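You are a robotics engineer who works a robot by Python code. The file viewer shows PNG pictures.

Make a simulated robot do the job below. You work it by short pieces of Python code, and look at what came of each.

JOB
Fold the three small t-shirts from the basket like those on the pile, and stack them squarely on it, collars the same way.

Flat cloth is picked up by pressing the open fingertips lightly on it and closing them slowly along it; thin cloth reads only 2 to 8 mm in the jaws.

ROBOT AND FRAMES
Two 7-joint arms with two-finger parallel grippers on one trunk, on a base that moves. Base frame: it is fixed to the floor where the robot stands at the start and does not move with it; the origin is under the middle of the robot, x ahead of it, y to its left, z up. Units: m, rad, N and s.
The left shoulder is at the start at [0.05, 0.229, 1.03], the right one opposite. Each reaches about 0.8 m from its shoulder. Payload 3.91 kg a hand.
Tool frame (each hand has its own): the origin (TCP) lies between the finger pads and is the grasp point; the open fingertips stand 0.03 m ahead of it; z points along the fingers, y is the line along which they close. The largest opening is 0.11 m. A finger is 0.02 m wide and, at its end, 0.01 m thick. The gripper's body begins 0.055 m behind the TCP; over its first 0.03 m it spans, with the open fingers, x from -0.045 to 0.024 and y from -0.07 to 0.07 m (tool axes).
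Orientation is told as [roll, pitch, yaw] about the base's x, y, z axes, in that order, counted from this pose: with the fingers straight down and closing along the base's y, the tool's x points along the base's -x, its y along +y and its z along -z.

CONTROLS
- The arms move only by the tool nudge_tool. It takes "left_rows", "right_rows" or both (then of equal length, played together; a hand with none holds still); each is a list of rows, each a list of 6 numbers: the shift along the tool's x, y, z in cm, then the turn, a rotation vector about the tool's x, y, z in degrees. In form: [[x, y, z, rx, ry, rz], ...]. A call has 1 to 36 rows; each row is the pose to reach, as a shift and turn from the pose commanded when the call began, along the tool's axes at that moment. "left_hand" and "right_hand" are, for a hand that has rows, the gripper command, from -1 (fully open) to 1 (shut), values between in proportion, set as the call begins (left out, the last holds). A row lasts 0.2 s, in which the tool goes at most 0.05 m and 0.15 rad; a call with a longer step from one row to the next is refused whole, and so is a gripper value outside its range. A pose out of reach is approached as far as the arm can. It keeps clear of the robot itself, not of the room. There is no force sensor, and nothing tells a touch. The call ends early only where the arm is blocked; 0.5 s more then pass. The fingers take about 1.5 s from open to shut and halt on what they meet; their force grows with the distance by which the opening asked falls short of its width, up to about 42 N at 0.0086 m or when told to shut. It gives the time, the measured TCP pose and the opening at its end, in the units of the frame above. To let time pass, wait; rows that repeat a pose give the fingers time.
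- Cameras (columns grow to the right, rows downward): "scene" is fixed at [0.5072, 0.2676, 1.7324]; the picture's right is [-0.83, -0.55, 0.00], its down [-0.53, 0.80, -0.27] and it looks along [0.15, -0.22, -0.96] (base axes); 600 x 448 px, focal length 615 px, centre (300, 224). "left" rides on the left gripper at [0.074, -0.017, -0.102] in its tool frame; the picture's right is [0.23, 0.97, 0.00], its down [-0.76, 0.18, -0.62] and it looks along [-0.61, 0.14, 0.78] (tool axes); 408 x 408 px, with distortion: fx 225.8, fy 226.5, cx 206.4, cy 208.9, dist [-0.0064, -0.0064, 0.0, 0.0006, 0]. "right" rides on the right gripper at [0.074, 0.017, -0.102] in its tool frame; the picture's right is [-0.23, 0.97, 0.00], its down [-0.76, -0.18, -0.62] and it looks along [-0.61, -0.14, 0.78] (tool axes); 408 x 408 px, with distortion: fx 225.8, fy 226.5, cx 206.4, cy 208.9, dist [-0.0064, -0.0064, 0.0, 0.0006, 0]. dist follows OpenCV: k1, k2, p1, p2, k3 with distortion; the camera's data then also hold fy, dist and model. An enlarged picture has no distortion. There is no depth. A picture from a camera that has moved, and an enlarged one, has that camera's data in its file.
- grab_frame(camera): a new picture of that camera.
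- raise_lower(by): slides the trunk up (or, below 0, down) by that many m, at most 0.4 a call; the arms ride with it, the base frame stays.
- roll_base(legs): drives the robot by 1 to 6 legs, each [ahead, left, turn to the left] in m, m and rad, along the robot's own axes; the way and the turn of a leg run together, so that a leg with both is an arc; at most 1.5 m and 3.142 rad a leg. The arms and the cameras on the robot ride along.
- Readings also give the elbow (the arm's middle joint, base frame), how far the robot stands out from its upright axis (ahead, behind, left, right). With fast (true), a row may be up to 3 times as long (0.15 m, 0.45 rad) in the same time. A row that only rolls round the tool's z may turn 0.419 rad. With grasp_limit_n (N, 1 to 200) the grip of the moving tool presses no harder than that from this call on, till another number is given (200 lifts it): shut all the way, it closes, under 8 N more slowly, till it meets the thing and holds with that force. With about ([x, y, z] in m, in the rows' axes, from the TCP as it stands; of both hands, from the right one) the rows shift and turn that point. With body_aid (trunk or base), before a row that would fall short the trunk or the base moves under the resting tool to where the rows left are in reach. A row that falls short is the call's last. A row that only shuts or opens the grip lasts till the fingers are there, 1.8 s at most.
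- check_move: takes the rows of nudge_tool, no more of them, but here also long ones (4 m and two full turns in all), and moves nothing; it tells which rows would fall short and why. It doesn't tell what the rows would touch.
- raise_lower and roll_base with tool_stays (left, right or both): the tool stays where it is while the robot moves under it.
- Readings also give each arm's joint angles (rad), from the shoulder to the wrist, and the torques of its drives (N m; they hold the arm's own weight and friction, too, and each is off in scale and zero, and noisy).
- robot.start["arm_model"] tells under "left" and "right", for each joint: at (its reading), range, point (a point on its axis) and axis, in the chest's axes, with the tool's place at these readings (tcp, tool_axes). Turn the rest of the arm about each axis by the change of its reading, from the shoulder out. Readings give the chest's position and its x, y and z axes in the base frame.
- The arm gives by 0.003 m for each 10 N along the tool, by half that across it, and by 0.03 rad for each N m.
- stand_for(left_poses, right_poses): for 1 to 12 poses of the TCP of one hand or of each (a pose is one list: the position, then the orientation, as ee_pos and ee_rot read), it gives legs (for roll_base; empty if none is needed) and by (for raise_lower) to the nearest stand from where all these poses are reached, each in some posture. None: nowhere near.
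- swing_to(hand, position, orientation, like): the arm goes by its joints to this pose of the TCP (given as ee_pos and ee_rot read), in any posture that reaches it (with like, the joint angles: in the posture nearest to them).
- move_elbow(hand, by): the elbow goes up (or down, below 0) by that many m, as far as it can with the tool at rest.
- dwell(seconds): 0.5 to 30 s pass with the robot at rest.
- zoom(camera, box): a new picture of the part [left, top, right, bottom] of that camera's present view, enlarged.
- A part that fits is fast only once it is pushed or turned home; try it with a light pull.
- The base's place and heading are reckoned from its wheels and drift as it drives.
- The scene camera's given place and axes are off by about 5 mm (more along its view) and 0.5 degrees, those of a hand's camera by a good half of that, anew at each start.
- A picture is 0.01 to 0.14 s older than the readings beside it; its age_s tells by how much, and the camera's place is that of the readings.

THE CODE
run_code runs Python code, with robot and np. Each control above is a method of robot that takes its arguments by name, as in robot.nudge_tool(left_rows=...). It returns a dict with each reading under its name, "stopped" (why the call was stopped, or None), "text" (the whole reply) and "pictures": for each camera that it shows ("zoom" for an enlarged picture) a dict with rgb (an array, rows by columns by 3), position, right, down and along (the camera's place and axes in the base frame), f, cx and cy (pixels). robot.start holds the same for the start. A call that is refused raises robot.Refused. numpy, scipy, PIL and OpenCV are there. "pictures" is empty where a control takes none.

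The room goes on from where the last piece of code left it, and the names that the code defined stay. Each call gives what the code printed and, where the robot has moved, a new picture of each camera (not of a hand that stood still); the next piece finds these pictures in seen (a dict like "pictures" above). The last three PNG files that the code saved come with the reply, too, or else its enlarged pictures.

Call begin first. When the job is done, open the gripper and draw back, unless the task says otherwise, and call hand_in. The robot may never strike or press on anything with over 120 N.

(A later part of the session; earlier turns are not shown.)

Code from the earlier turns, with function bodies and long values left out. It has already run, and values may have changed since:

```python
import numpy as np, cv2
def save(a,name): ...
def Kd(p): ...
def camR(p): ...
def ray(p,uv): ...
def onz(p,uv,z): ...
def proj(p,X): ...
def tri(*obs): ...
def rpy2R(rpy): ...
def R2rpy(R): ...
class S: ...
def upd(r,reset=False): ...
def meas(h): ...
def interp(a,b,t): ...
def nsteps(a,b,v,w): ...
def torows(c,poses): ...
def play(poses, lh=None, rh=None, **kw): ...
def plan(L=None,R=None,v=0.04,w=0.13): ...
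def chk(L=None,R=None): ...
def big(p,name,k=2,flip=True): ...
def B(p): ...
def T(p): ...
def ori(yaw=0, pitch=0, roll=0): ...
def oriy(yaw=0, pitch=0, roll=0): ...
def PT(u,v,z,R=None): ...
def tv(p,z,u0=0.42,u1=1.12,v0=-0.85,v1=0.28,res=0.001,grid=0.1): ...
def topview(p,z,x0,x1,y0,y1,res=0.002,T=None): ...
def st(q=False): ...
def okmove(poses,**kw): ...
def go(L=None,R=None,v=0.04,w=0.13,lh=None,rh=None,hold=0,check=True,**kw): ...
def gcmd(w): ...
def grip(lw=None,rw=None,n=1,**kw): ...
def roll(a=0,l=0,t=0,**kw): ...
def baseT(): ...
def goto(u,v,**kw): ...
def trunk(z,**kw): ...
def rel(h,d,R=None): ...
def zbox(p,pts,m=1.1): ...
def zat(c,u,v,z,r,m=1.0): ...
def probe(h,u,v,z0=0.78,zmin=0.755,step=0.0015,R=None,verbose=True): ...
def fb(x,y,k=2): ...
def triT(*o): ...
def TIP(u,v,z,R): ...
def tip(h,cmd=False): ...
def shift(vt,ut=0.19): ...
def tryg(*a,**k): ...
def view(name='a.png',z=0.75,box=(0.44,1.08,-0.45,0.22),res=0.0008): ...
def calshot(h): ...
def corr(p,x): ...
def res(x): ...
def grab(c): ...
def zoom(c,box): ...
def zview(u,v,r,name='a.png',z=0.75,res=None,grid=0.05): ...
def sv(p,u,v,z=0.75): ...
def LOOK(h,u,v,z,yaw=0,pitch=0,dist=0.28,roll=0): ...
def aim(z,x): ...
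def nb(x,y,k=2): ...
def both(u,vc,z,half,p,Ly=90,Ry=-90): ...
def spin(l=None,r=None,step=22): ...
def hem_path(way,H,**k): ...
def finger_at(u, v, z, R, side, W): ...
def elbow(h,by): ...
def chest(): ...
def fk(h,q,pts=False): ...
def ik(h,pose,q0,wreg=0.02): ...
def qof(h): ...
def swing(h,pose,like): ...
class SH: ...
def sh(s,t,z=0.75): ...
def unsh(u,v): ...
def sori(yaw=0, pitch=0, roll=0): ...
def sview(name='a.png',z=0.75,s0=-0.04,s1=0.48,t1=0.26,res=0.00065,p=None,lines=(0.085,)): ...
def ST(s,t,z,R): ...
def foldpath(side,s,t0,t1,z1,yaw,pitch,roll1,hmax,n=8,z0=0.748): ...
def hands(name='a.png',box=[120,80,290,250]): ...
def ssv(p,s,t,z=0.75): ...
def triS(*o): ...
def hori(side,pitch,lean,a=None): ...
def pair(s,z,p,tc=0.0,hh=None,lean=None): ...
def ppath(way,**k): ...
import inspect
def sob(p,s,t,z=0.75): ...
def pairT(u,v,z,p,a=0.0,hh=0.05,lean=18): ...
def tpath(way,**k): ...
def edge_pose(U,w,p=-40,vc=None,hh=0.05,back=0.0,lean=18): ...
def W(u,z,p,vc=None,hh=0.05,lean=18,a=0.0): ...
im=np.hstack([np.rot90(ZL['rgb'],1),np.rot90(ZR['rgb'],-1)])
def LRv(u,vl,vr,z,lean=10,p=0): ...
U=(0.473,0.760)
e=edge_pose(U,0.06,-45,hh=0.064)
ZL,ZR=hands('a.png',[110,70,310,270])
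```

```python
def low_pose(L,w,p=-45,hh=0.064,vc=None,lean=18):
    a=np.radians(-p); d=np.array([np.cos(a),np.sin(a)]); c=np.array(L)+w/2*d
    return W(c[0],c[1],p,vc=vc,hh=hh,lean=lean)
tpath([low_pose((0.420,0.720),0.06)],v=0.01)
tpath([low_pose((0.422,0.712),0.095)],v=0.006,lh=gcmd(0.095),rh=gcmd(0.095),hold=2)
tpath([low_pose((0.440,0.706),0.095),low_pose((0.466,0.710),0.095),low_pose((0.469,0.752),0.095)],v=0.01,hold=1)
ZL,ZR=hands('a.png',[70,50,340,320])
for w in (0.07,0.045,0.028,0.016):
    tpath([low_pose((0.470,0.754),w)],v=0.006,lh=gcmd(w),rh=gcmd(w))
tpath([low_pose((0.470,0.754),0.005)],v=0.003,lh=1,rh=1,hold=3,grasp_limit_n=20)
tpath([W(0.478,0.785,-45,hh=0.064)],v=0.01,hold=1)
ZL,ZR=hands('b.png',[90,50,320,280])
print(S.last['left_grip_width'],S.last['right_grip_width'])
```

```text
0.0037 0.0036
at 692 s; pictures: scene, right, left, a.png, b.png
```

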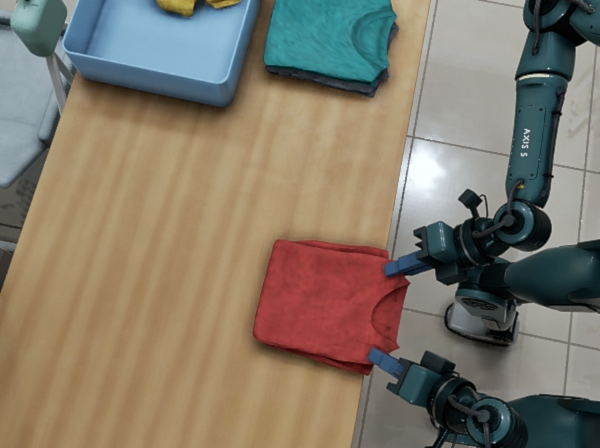

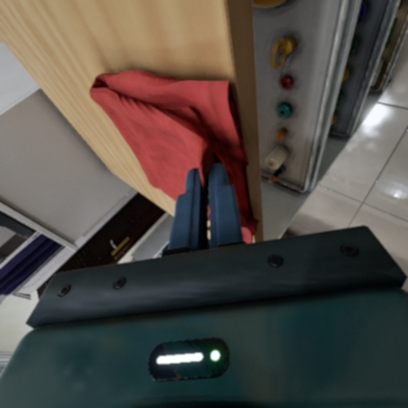

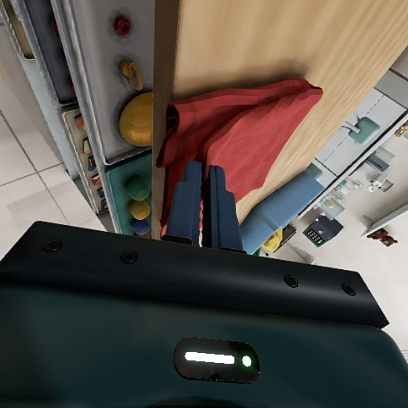

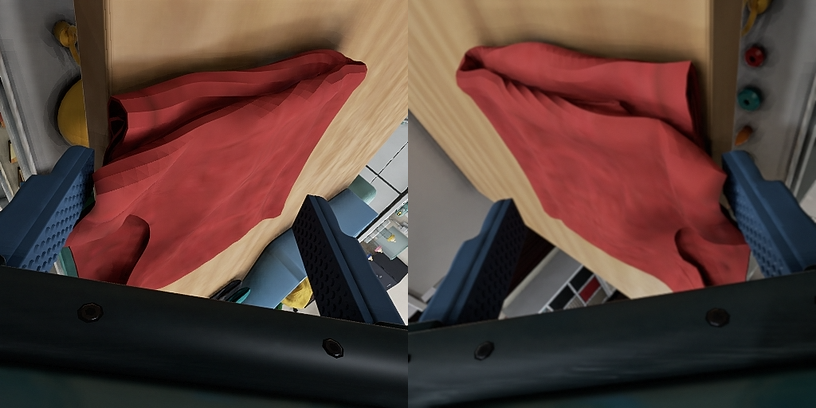

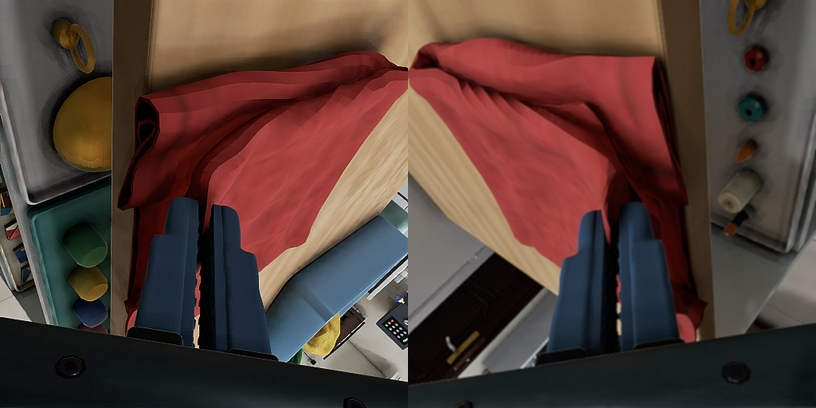

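```python
HHs=0.064
tpath([W(0.482,0.83,-35,hh=HHs),W(0.51,0.885,-25,hh=HHs),W(0.555,0.925,-15,hh=HHs)],v=0.025,hold=1)
ZL,ZR=hands('a.png',[40,0,368,328])
goto(0.186,-0.10); print(baseT())
for h in('left','right'): print(tip(h))
keep=None
trunk(1.02,tool_stays='both')
for h in('left','right'): print(tip(h))
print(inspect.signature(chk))
```

```text
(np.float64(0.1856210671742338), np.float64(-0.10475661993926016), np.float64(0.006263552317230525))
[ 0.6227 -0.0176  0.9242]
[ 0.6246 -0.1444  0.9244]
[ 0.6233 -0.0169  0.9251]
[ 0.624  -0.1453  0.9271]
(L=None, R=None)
at 699 s; pictures: scene, right, left, a.png
```

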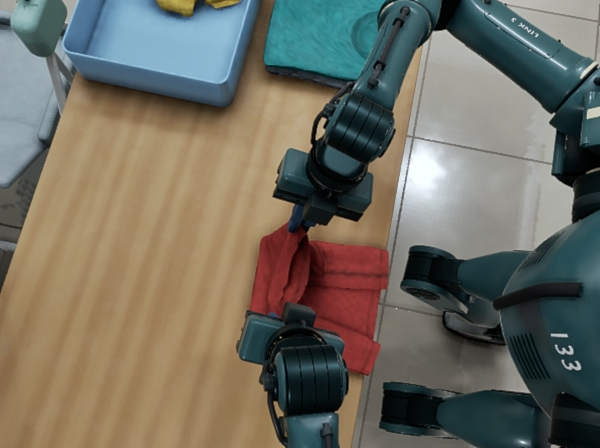

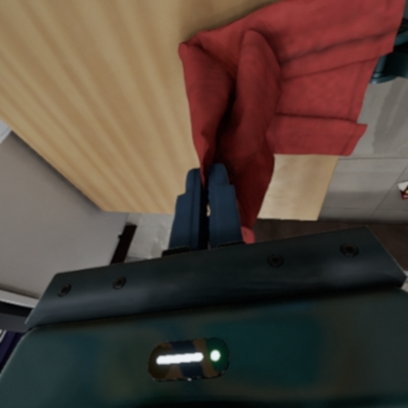

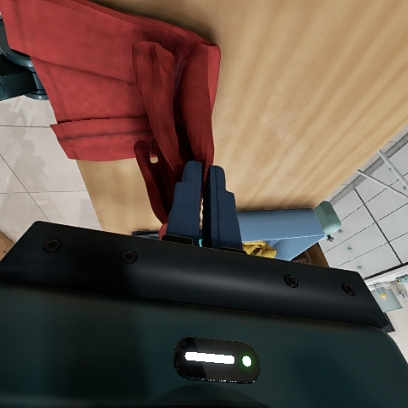

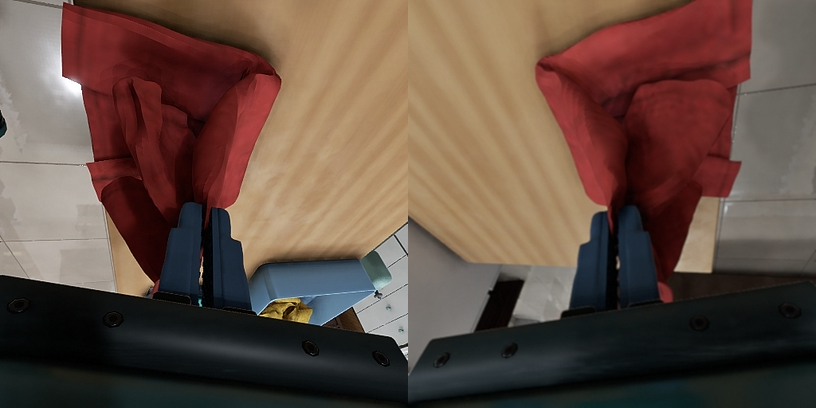

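```python
for u,z,p in [(0.80,0.86,0),(0.82,0.76,0),(0.84,0.76,-10),(0.86,0.76,-20),(0.86,0.76,-15),(0.885,0.755,-28),(0.91,0.755,-40)]:
    for lean in (18,8):
        L,R=pairT(*W(u,z,p,hh=HHs,lean=lean))
        print(u,z,p,lean,end=' ')
        r=chk(L,R); print(r if r is not None else '')
```

```text
0.8 0.86 0 18 every row is in reach

0.8 0.86 0 8 every row is in reach

0.82 0.76 0 18 every row is in reach

0.82 0.76 0 8 every row is in reach

0.84 0.76 -10 18 every row is in reach

0.84 0.76 -10 8 every row is in reach

0.86 0.76 -20 18 every row is in reach

0.86 0.76 -20 8 every row is in reach

0.86 0.76 -15 18 every row is in reach

0.86 0.76 -15 8 every row is in reach

0.885 0.755 -28 18 every row is in reach

0.885 0.755 -28 8 every row is in reach

0.91 0.755 -40 18 every row is in reach

0.91 0.755 -40 8 every row is in reach
at 699 s; pictures: scene
```

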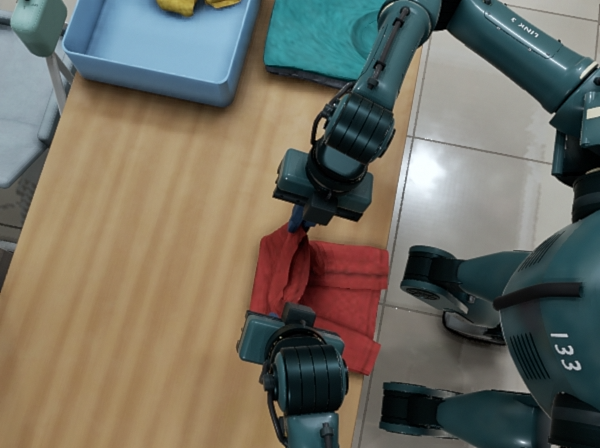

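```python
tpath([W(0.70,0.935,-5,hh=HHs),W(0.78,0.90,0,hh=HHs),W(0.84,0.835,-8,hh=HHs),W(0.868,0.78,-15,hh=HHs),W(0.872,0.757,-17,hh=HHs)],v=0.025,hold=1)
ZL,ZR=hands('a.png',[0,0,408,408])
p=zview(0.69,-0.085,0.25,'b.png')
```

```text
at 703 s; pictures: scene, right, left, a.png, b.png
```

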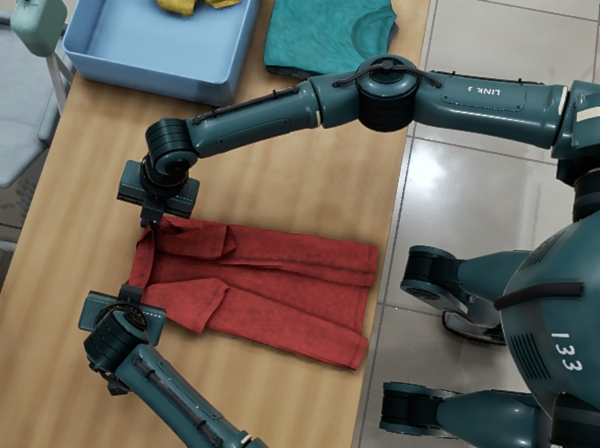

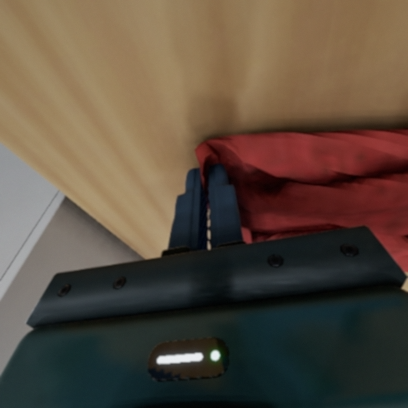

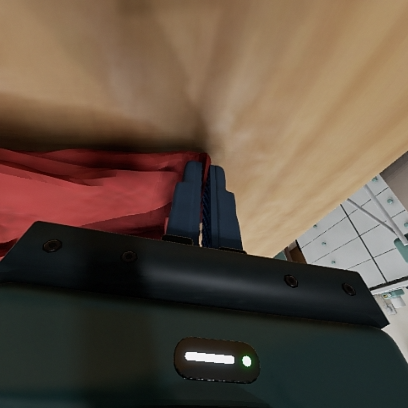

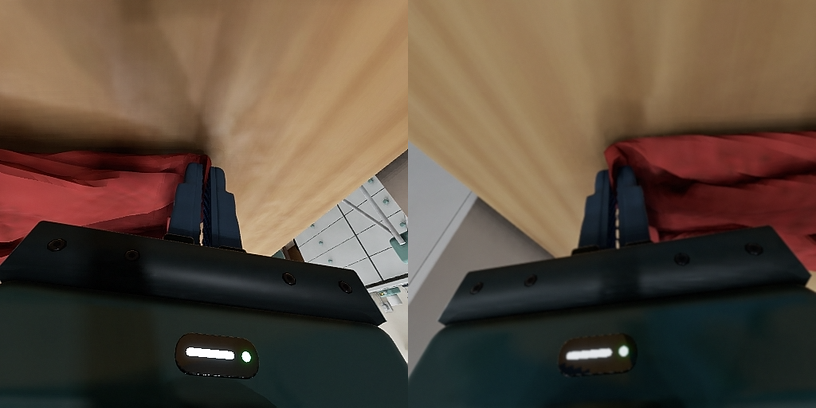

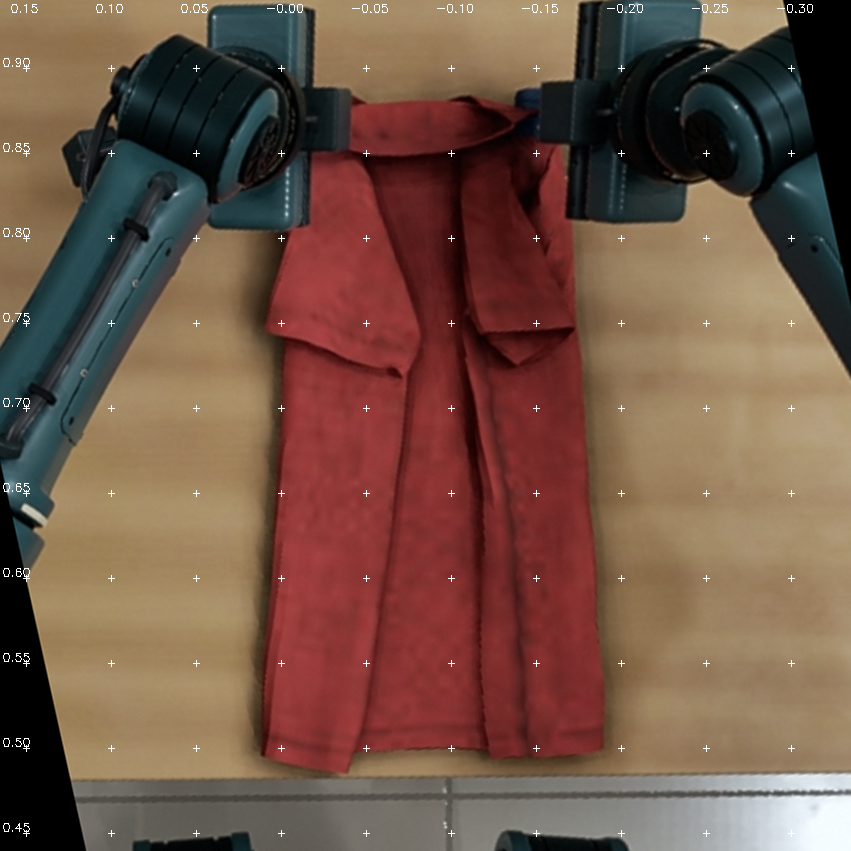

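```python
grip(0.016,0.016,n=3,grasp_limit_n=200)
tpath([W(0.885,0.758,-26,hh=HHs),W(0.912,0.757,-38,hh=HHs),W(0.925,0.765,-42,hh=HHs),W(0.91,0.83,-35,hh=HHs)],v=0.012)
tpath([W(0.72,0.90,-10,hh=0.17)],v=0.045)
p=zview(0.70,-0.085,0.25,'b.png')
```

```text
at 709 s; pictures: scene, right, left, b.png
```

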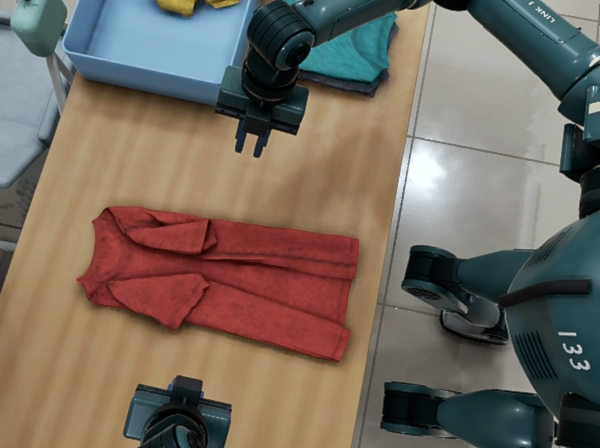

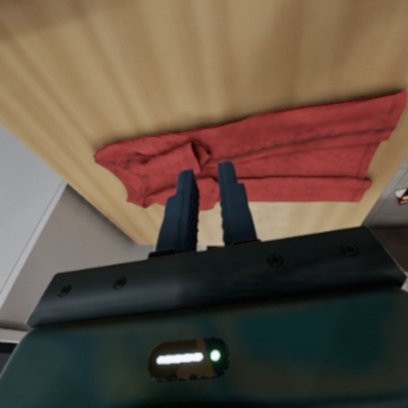

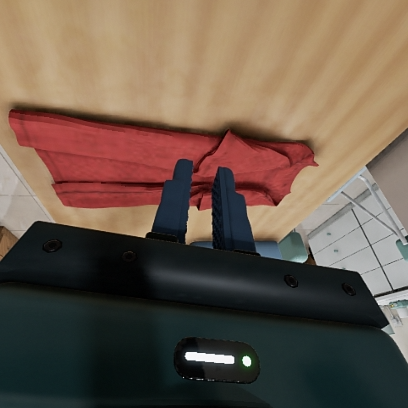

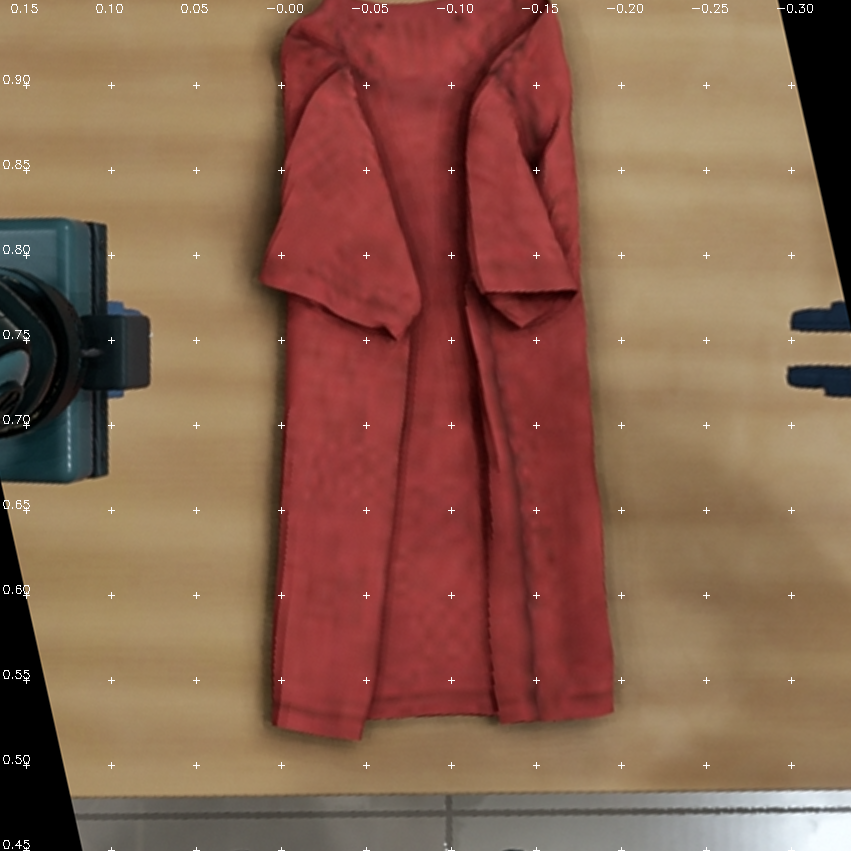

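```python
VCc=-0.094
trunk(1.10)
tpath([W(0.562,0.80,0,hh=0.074)],v=0.045,lh=gcmd(0.04),rh=gcmd(0.04))
tpath([W(0.562,0.765,0,hh=0.074)],v=0.02); tpath([W(0.562,0.7515,0,hh=0.074)],v=0.006,hold=1)
ZL,ZR=hands('a.png',[100,60,320,280])
tpath([W(0.562,0.7515,0,hh=0.042)],v=0.005,hold=1)
ZL,ZR=hands('b.png',[100,60,320,280])
tpath([W(0.562,0.79,0,hh=0.042),W(0.58,0.87,0,hh=0.18)],v=0.03)
p=zview(0.72,-0.085,0.26,'c.png')
```

```text
at 718 s; pictures: scene, right, left, a.png, b.png, c.png
```

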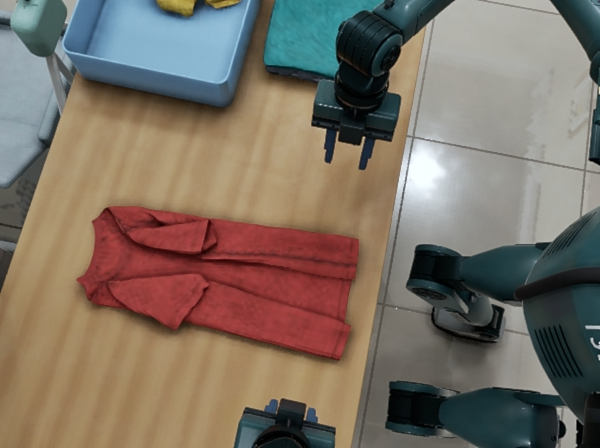

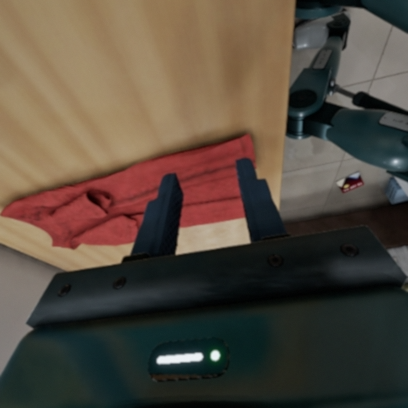

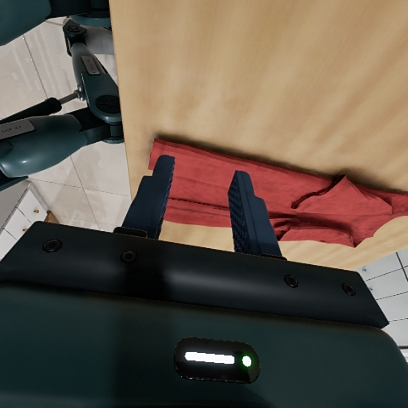

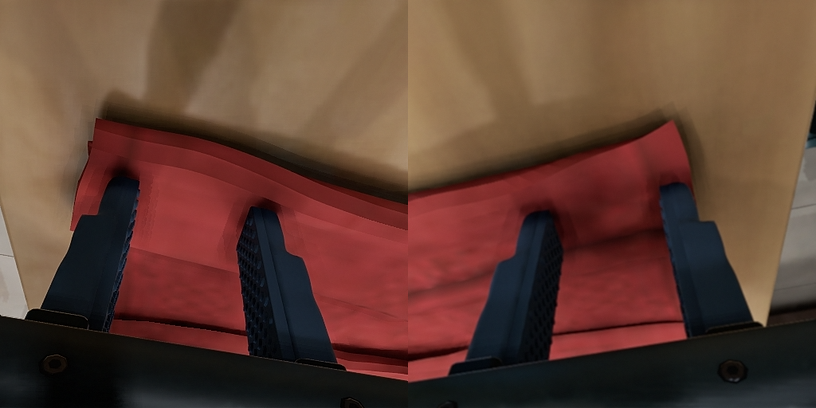

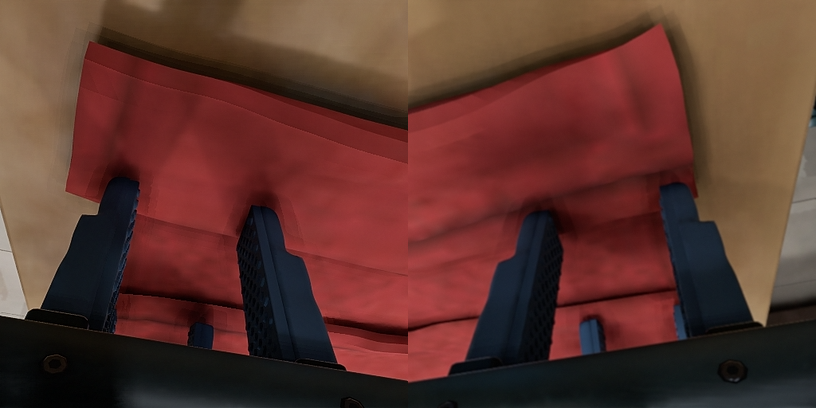

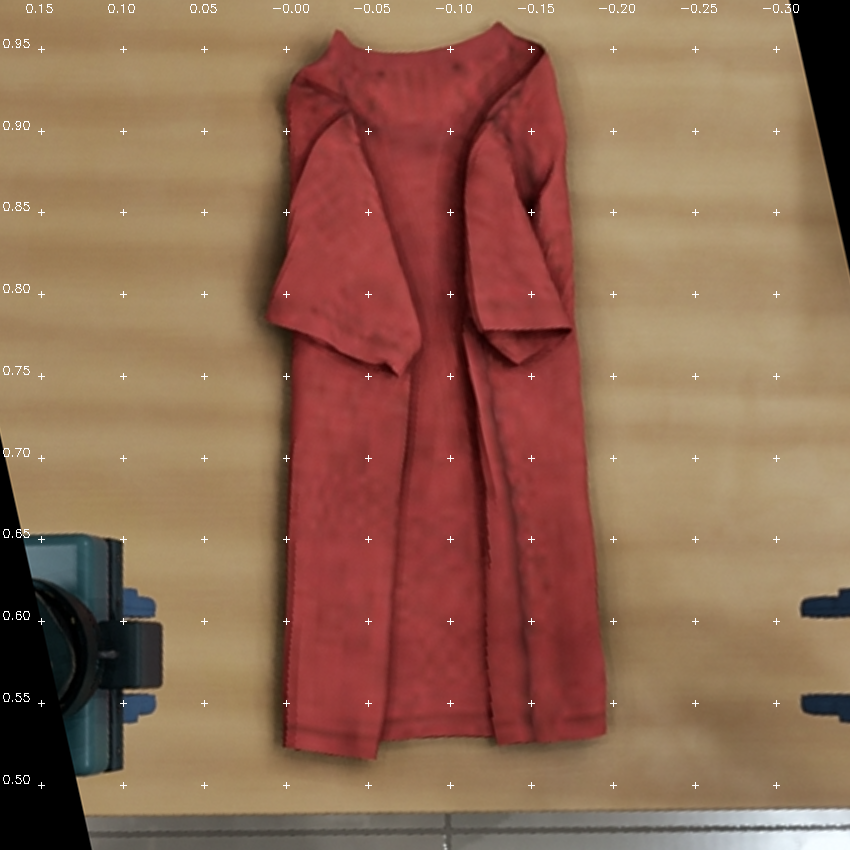

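```python
go(L=TIP(0.545,-0.047,0.82,ori(0,0)),R=TIP(0.56,-0.33,0.88,hori(-1,0,18,0)),v=0.045,w=0.14,lh=gcmd(0.03))
go(L=TIP(0.545,-0.047,0.765,ori(0,0)),v=0.03); go(L=TIP(0.545,-0.047,0.7475,ori(0,0)),v=0.006,hold=1)
Z=zoom('left',[110,70,310,270]); a=Z['rgb'].copy()
go(L=TIP(0.545,-0.049,0.7475,ori(0,0)),lh=1,hold=4,grasp_limit_n=15)
go(L=TIP(0.545,-0.052,0.77,ori(0,0)),v=0.008,hold=1)
Z=zoom('left',[90,50,330,290]); save(np.hstack([a,Z['rgb']]),'a.png'); print(S.last['left_grip_width'])
```

```text
0.0
at 726 s; pictures: scene, right, left, a.png
```

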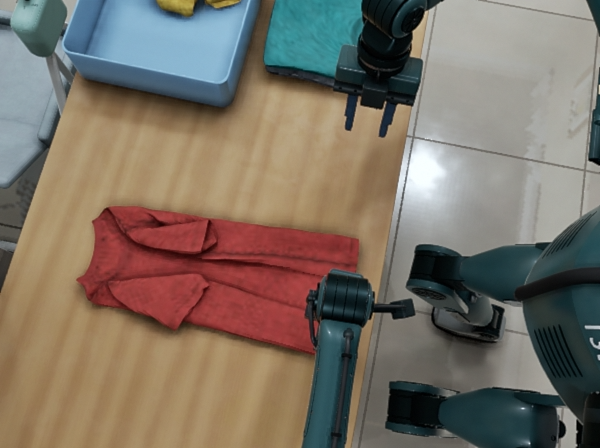

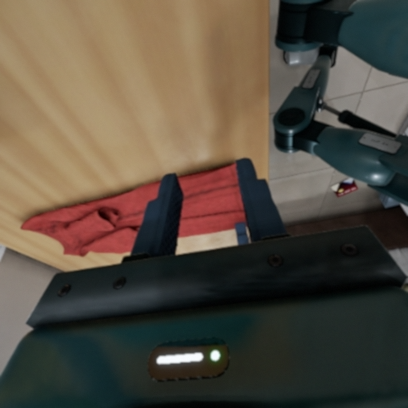

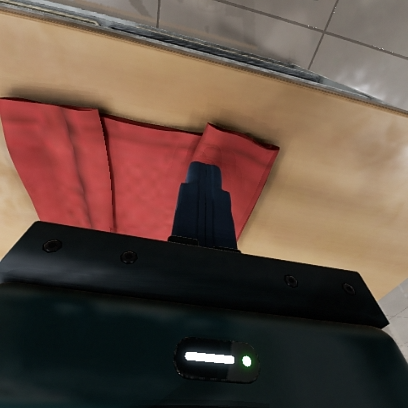

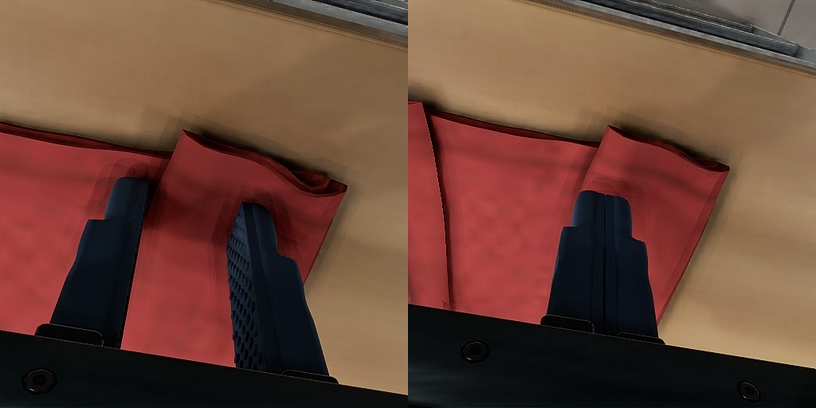

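```python
def flap_pinch(h,u,v,z,dv,w=0.03,R=None):
    R=ori(0,0) if R is None else R
    k='L' if h=='left' else 'R'; g='lh' if h=='left' else 'rh'
    go(**{k:TIP(u,v,0.765,R),g:gcmd(w)},v=0.03,hold=3,grasp_limit_n=200); go(**{k:TIP(u,v,z,R)},v=0.006,hold=1)
    Z=zoom(h,[110,70,310,270]); a=Z['rgb'].copy(); print(tip(h))
    go(**{k:TIP(u,v+dv,z,R),g:1},hold=4,grasp_limit_n=15)
    go(**{k:TIP(u,v+2*dv,0.77,R)},v=0.008,hold=1)
    Z=zoom(h,[90,50,330,290]); save(np.hstack([a,Z['rgb']]),'a.png'); print(S.last[h+'_grip_width'])
flap_pinch('left',0.545,-0.047,0.7445,-0.002)
```

```text
[ 0.5456 -0.0474  0.7466]
0.0039
at 731 s; pictures: scene, left, a.png
```

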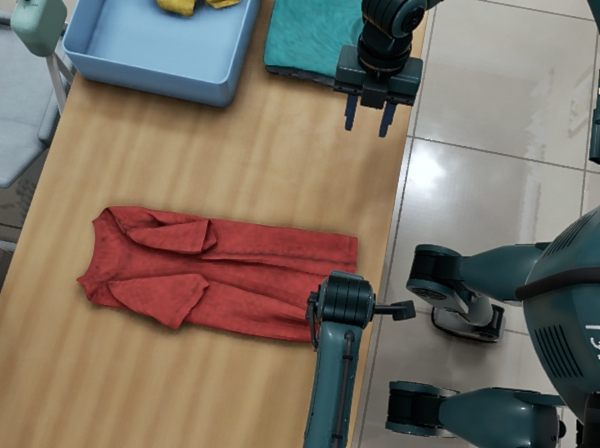

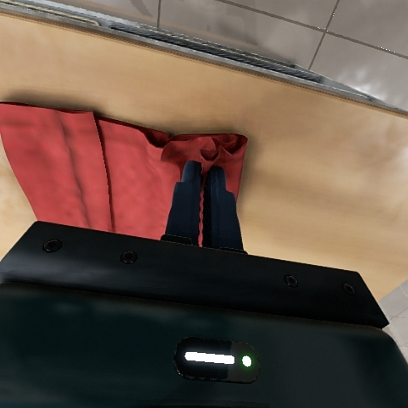

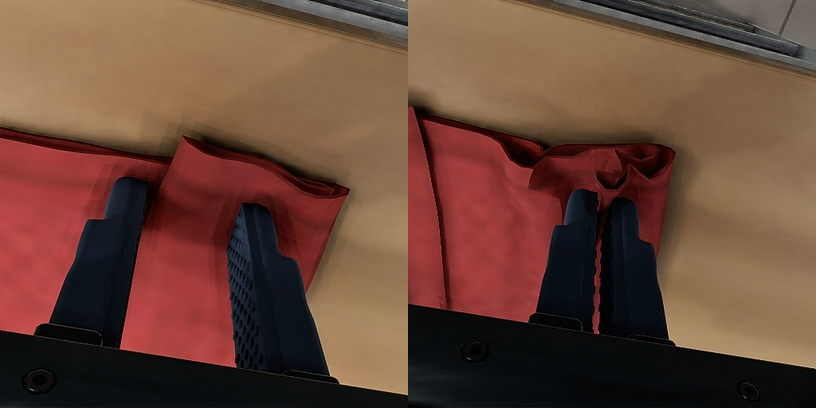

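```python
go(L=TIP(0.545,-0.058,0.785,ori(0,0)),R=TIP(0.47,-0.20,0.80,hori(-1,-30,35,0)),v=0.03,hold=1)
ZL=zoom('left',[110,80,290,260]); ZR=zoom('right',[90,120,270,300])
save(cv2.resize(np.hstack([ZL['rgb'],ZR['rgb']]),None,fx=1.5,fy=1.5,interpolation=cv2.INTER_CUBIC),'a.png')
```

```text
Traceback (most recent call last):
  File "code156", line 1, in <module>
    go(L=TIP(0.545,-0.058,0.785,ori(0,0)),R=TIP(0.47,-0.20,0.80,hori(-1,-30,35,0)),v=0.03,hold=1)
    ~~^^^^^^^^^^^^^^^^^^^^^^^^^^^^^^^^^^^^^^^^^^^^^^^^^^^^^^^^^^^^^^^^^^^^^^^^^^^^^^^^^^^^^^^^^^^
RuntimeError: not moved: right hand would fall short: row 5, 6, 7 (row 5: joint 4 at its end (1 is at the shoulder); short by 0.021 m and 0.07 rad; the last pose is in reach with the trunk moved by 0.05 m; with body_aid the robot looks for a place from which the rows are in reach)
at 731 s; pictures: scene
```

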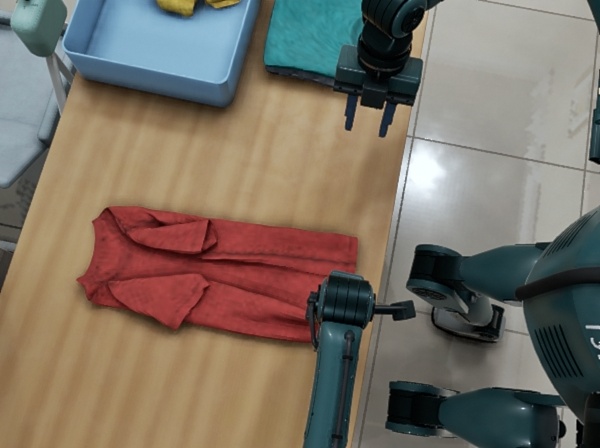

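```python
go(L=TIP(0.545,-0.058,0.785,ori(0,0)),R=TIP(0.49,-0.20,0.775,hori(-1,-12,40,0)),v=0.03,hold=1)
ZL=zoom('left',[110,80,290,260]); ZR=zoom('right',[70,130,230,290])
save(cv2.resize(np.hstack([ZL['rgb'],ZR['rgb']]),None,fx=1.5,fy=1.5,interpolation=cv2.INTER_CUBIC),'a.png')
```

```text
at 733 s; pictures: scene, right, left, a.png
```

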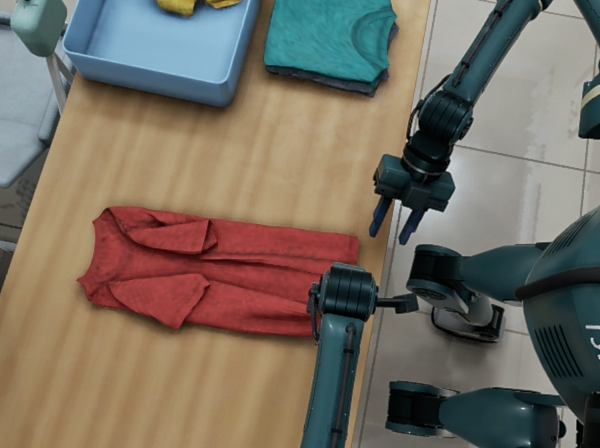

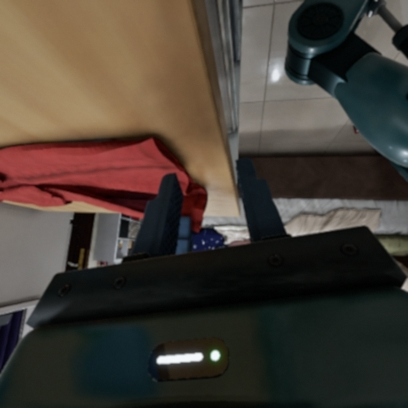

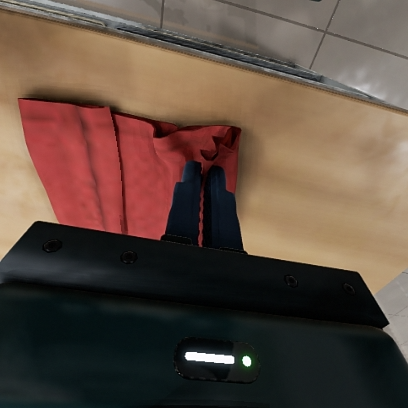

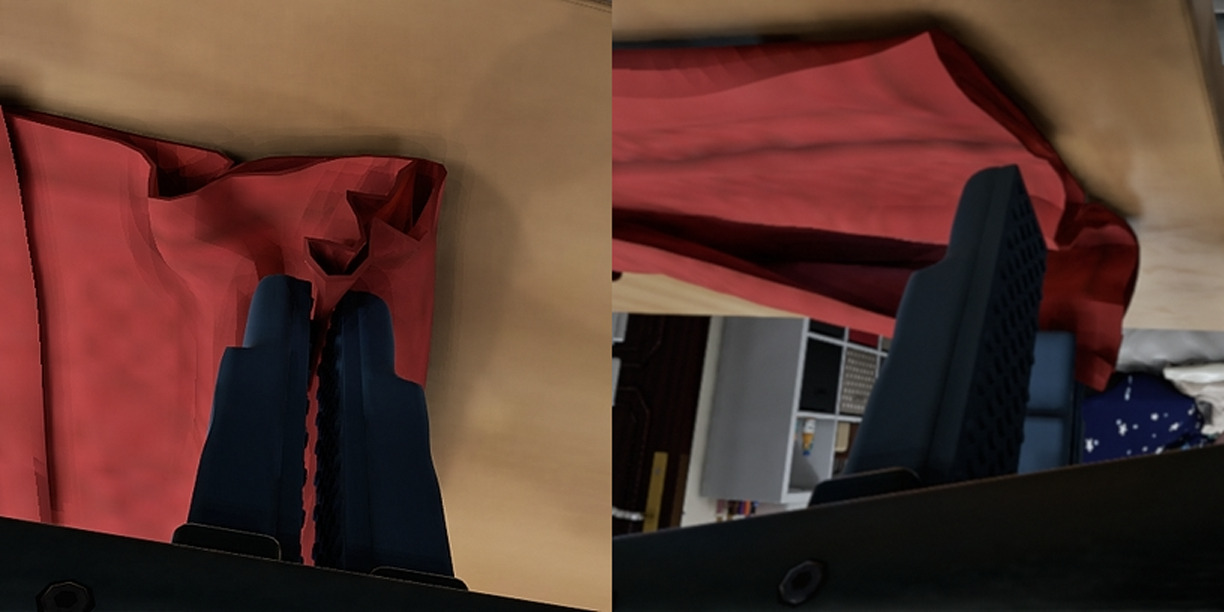

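```python
go(L=TIP(0.545,-0.056,0.760,ori(0,0)),R=TIP(0.55,-0.30,0.87,hori(-1,0,18,0)),v=0.03,hold=1)
go(L=TIP(0.545,-0.056,0.760,ori(0,0)),lh=gcmd(0.03),hold=3,grasp_limit_n=200)
go(L=TIP(0.545,-0.06,0.81,ori(0,0)),v=0.015,hold=1)
ZL=zoom('left',[70,60,290,280]); save(cv2.resize(ZL['rgb'],None,fx=2,fy=2,interpolation=cv2.INTER_CUBIC),'a.png')
```

```text
at 738 s; pictures: scene, right, left, a.png
```

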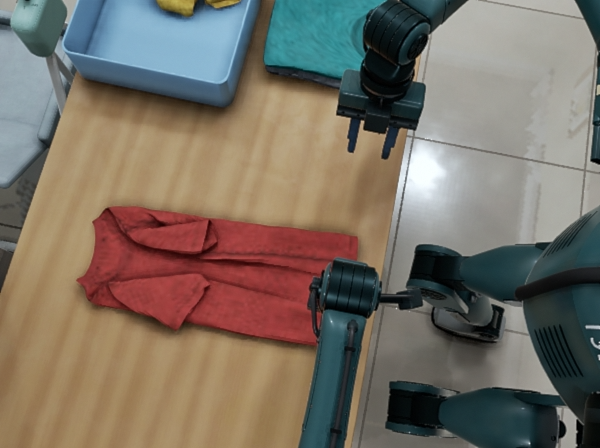

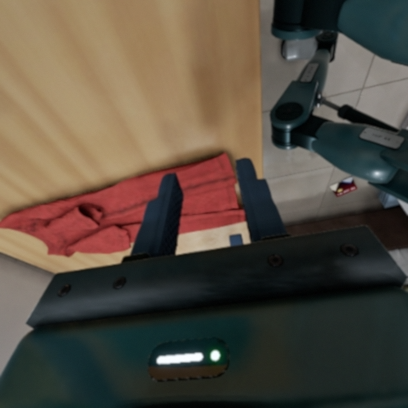

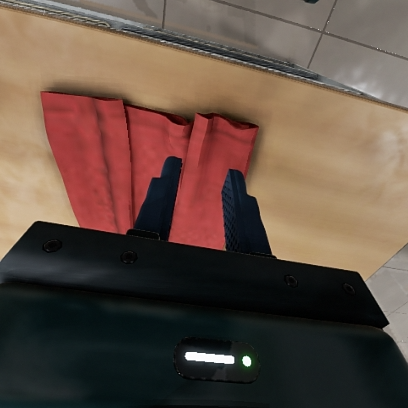

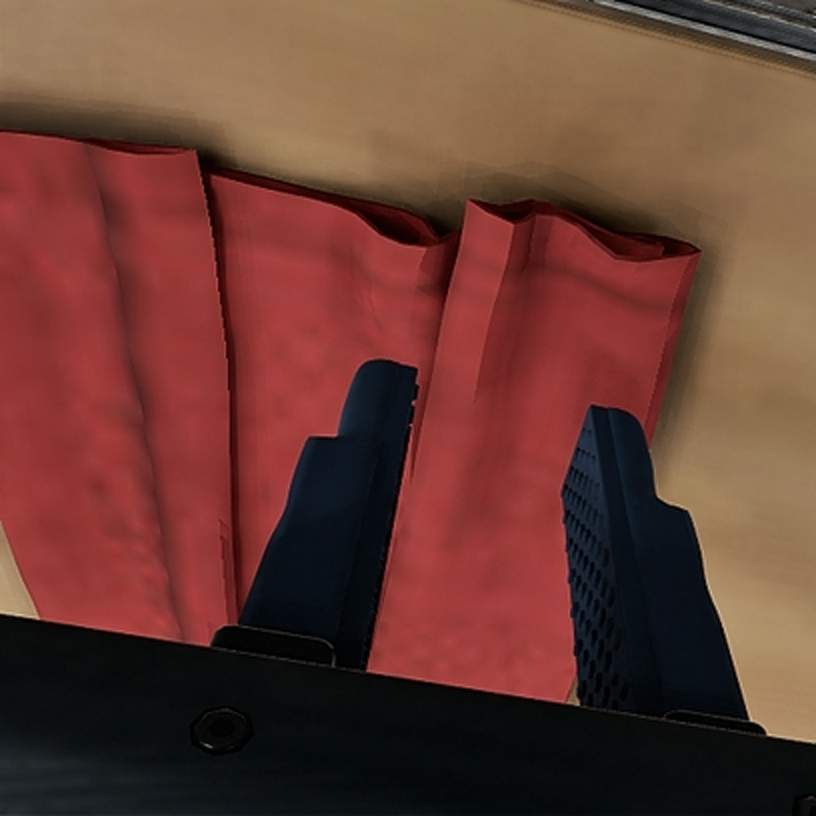

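```python
VCc=-0.098
tpath([W(0.58,0.87,0,hh=0.18)],v=0.045,w=0.14)
p=zview(0.66,-0.095,0.17,'c.png')
```

```text
at 741 s; pictures: scene, right, left, c.png
```

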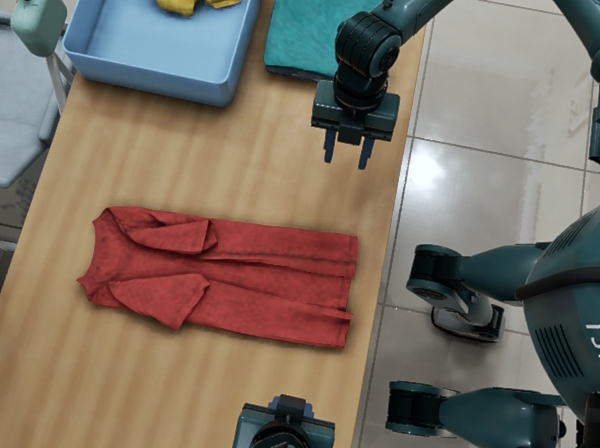

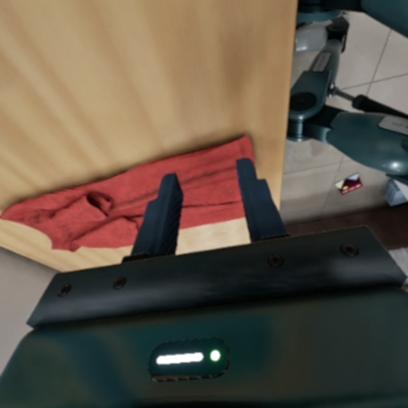

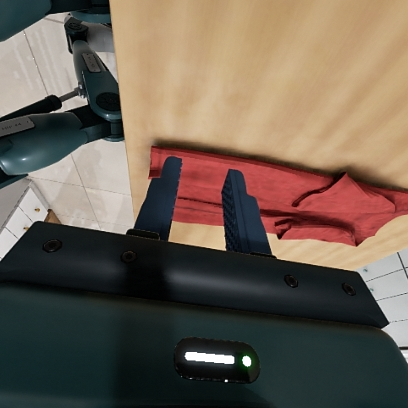

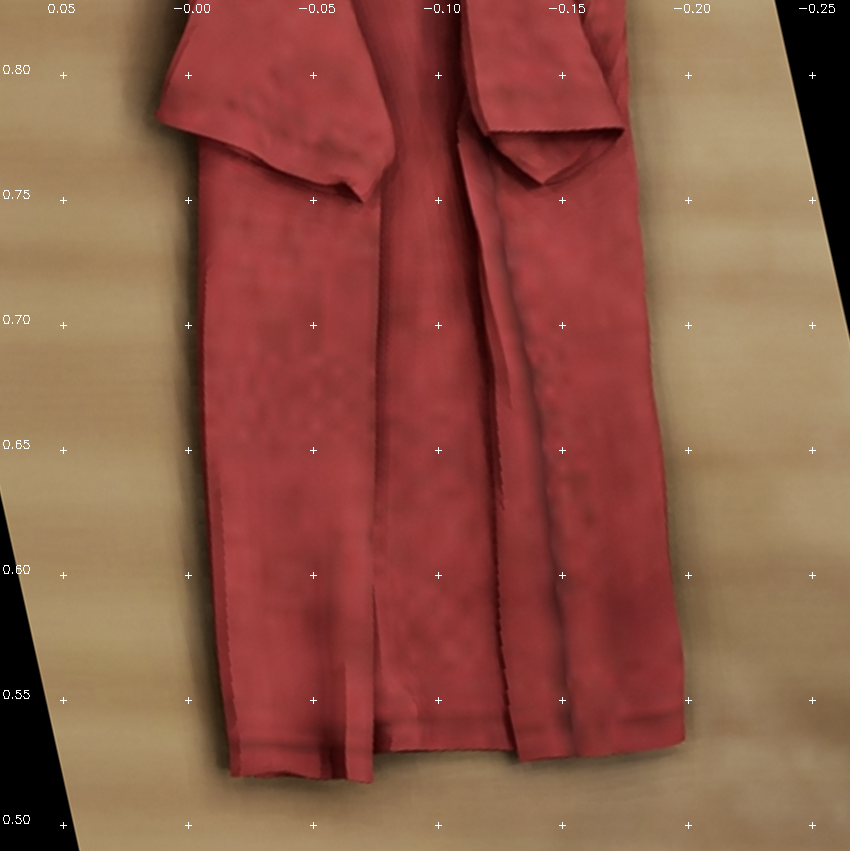

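```python
RL=hori(1,0,18,0); RR=hori(-1,0,18,0)
go(L=TIP(0.57,-0.045,0.79,RL),R=TIP(0.567,-0.214,0.79,RR),v=0.045,lh=gcmd(0.05),rh=gcmd(0.05))
go(L=TIP(0.57,-0.045,0.7485,RL),R=TIP(0.567,-0.214,0.744,RR),v=0.012,hold=1)
go(R=[TIP(0.567,-0.200,0.744,RR),TIP(0.567,-0.189,0.7505,RR)],v=0.004)
a=zoom('right',[100,60,320,280])['rgb'].copy()
go(R=[TIP(0.567,-0.165,0.7505,RR)],v=0.005,hold=1)
b=zoom('right',[100,60,320,280])['rgb'].copy(); save(np.hstack([a,b]),'a.png')
go(L=TIP(0.57,-0.045,0.79,RL),R=TIP(0.567,-0.165,0.79,RR),v=0.02)
tpath([W(0.58,0.87,0,hh=0.18)],v=0.045,w=0.14)
p=zview(0.66,-0.095,0.17,'c.png')
```

```text
at 750 s; pictures: scene, right, left, a.png, c.png
```

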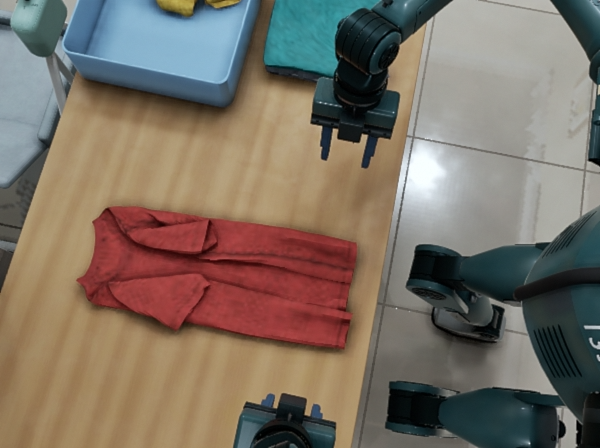

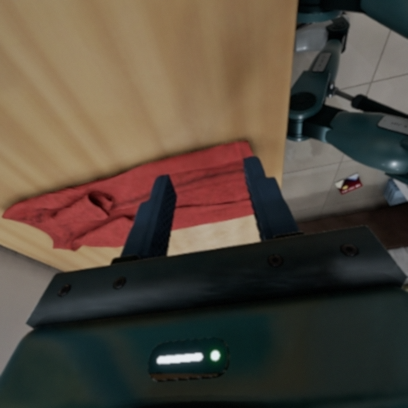

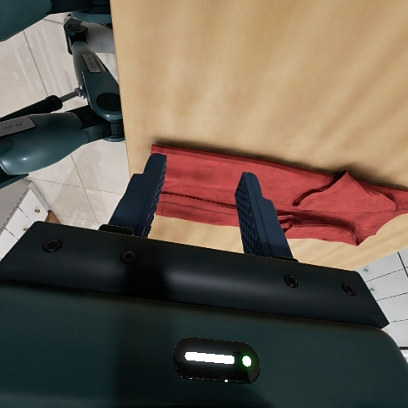

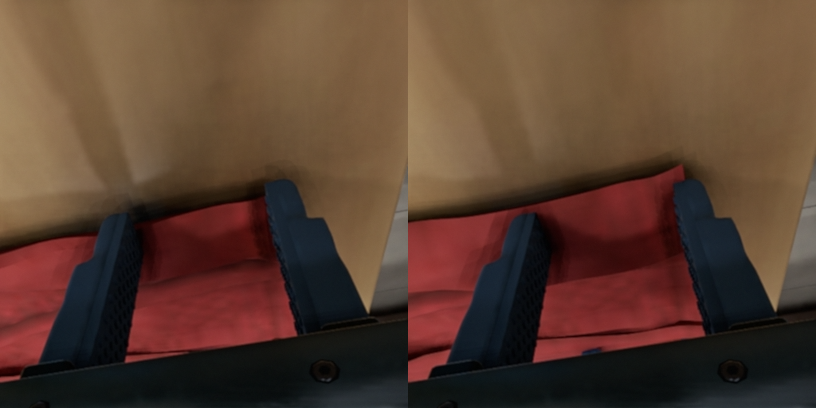

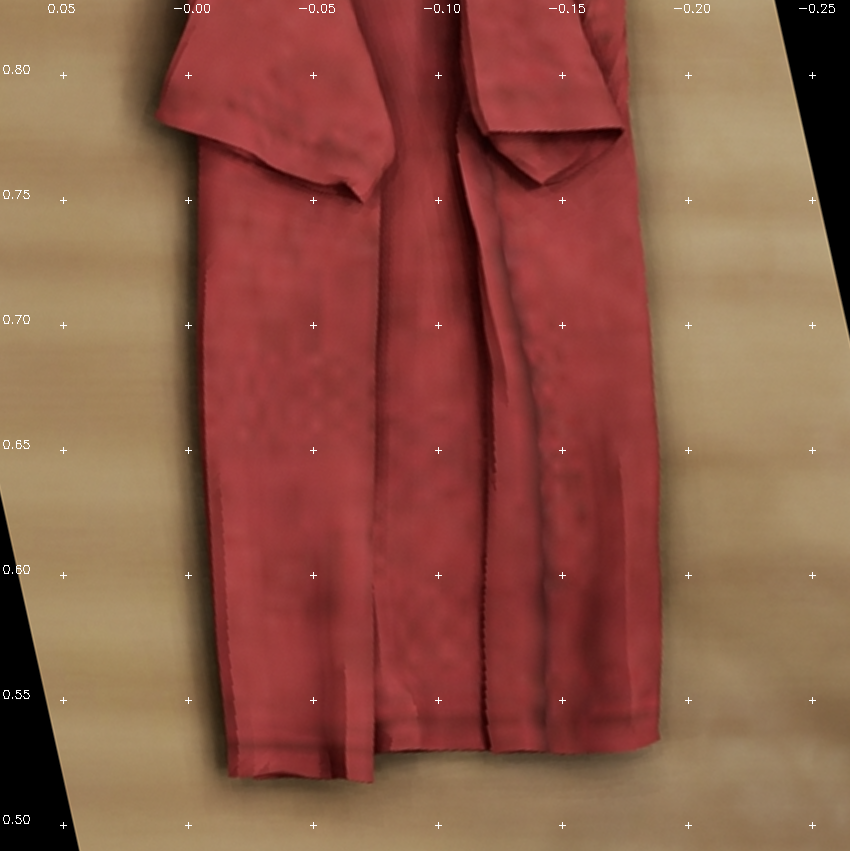

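```python
def stroke(u,vl,vr,w,d=1.0,z1=0.7505):
    tpath([LRv(u,vl+0.016,vr-0.016,0.79,18)],v=0.045,lh=gcmd(w),rh=gcmd(w))
    tpath([LRv(u,vl+0.016,vr-0.016,0.744,18)],v=0.012,hold=1)
    tpath([LRv(u,vl+0.002,vr-0.002,0.744,18),LRv(u,vl-0.009,vr+0.009,z1,18),LRv(u,vl-0.009-0.022*d,vr+0.009+0.022*d,z1,18)],v=0.005,hold=1)
    tpath([LRv(u,vl-0.009-0.022*d,vr+0.009+0.022*d,0.79,18)],v=0.02)
stroke(0.635,-0.008,-0.188,0.07,0.7)
tpath([W(0.58,0.87,0,hh=0.18)],v=0.045,w=0.14)
p=zview(0.73,-0.095,0.26,'c.png')
```

```text
at 757 s; pictures: scene, right, left, c.png
```

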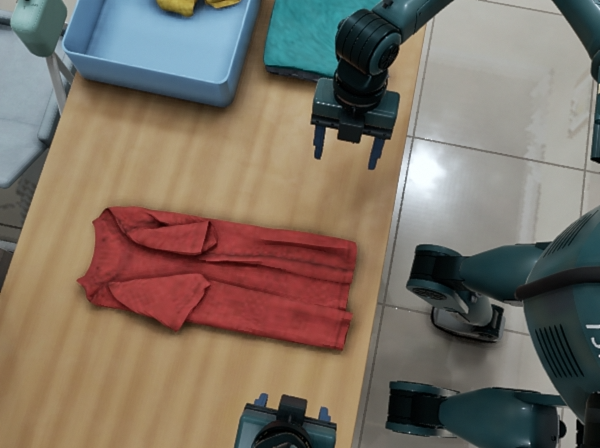

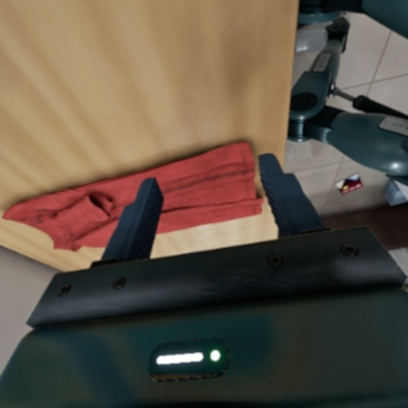

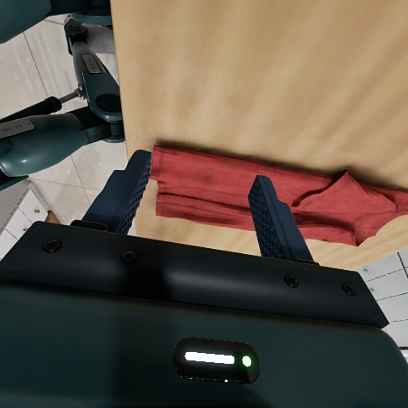

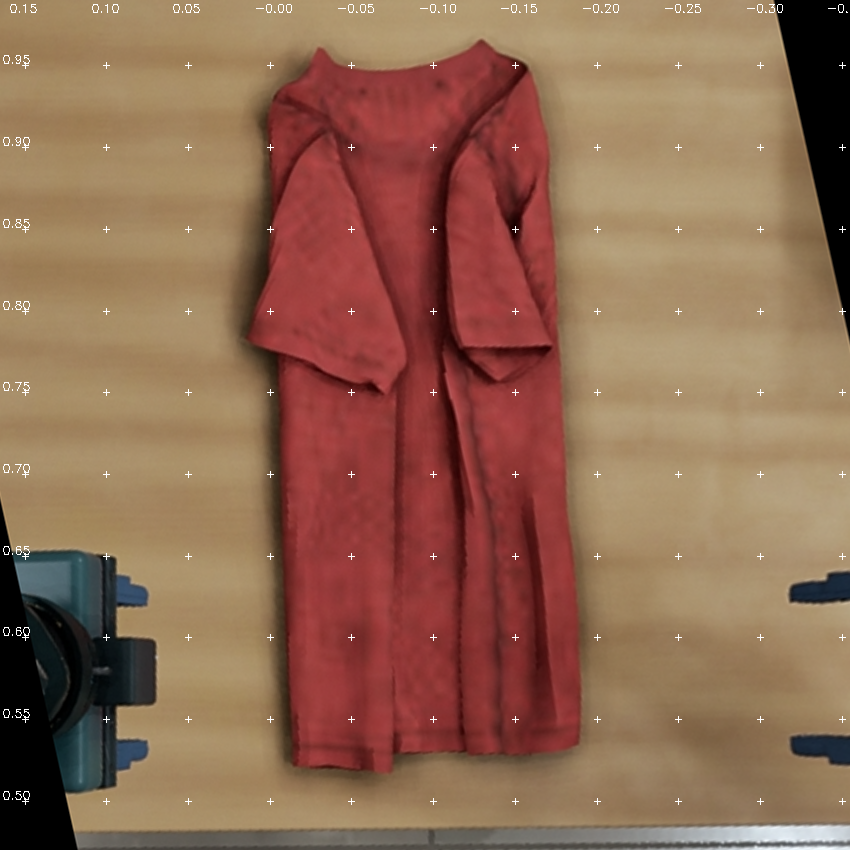

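```python
trunk(1.05)
RL=hori(1,-10,18,0)
go(L=TIP(0.79,0.04,0.79,RL),v=0.045,lh=gcmd(0.012))
go(L=TIP(0.79,0.04,0.752,RL),v=0.012,hold=1)
a=zoom('left',[100,60,320,280])['rgb'].copy()
go(L=[TIP(0.79,0.012,0.754,RL),TIP(0.79,0.0,0.761,RL),TIP(0.79,-0.025,0.762,RL)],v=0.006,hold=1)
b=zoom('left',[100,60,320,280])['rgb'].copy(); save(np.hstack([a,b]),'a.png')
go(L=TIP(0.79,-0.028,0.80,RL),v=0.02)
tpath([W(0.60,0.86,0,hh=0.18)],v=0.045,w=0.14)
p=zview(0.73,-0.095,0.26,'c.png')
```

```text
at 766 s; pictures: scene, right, left, a.png, c.png
```

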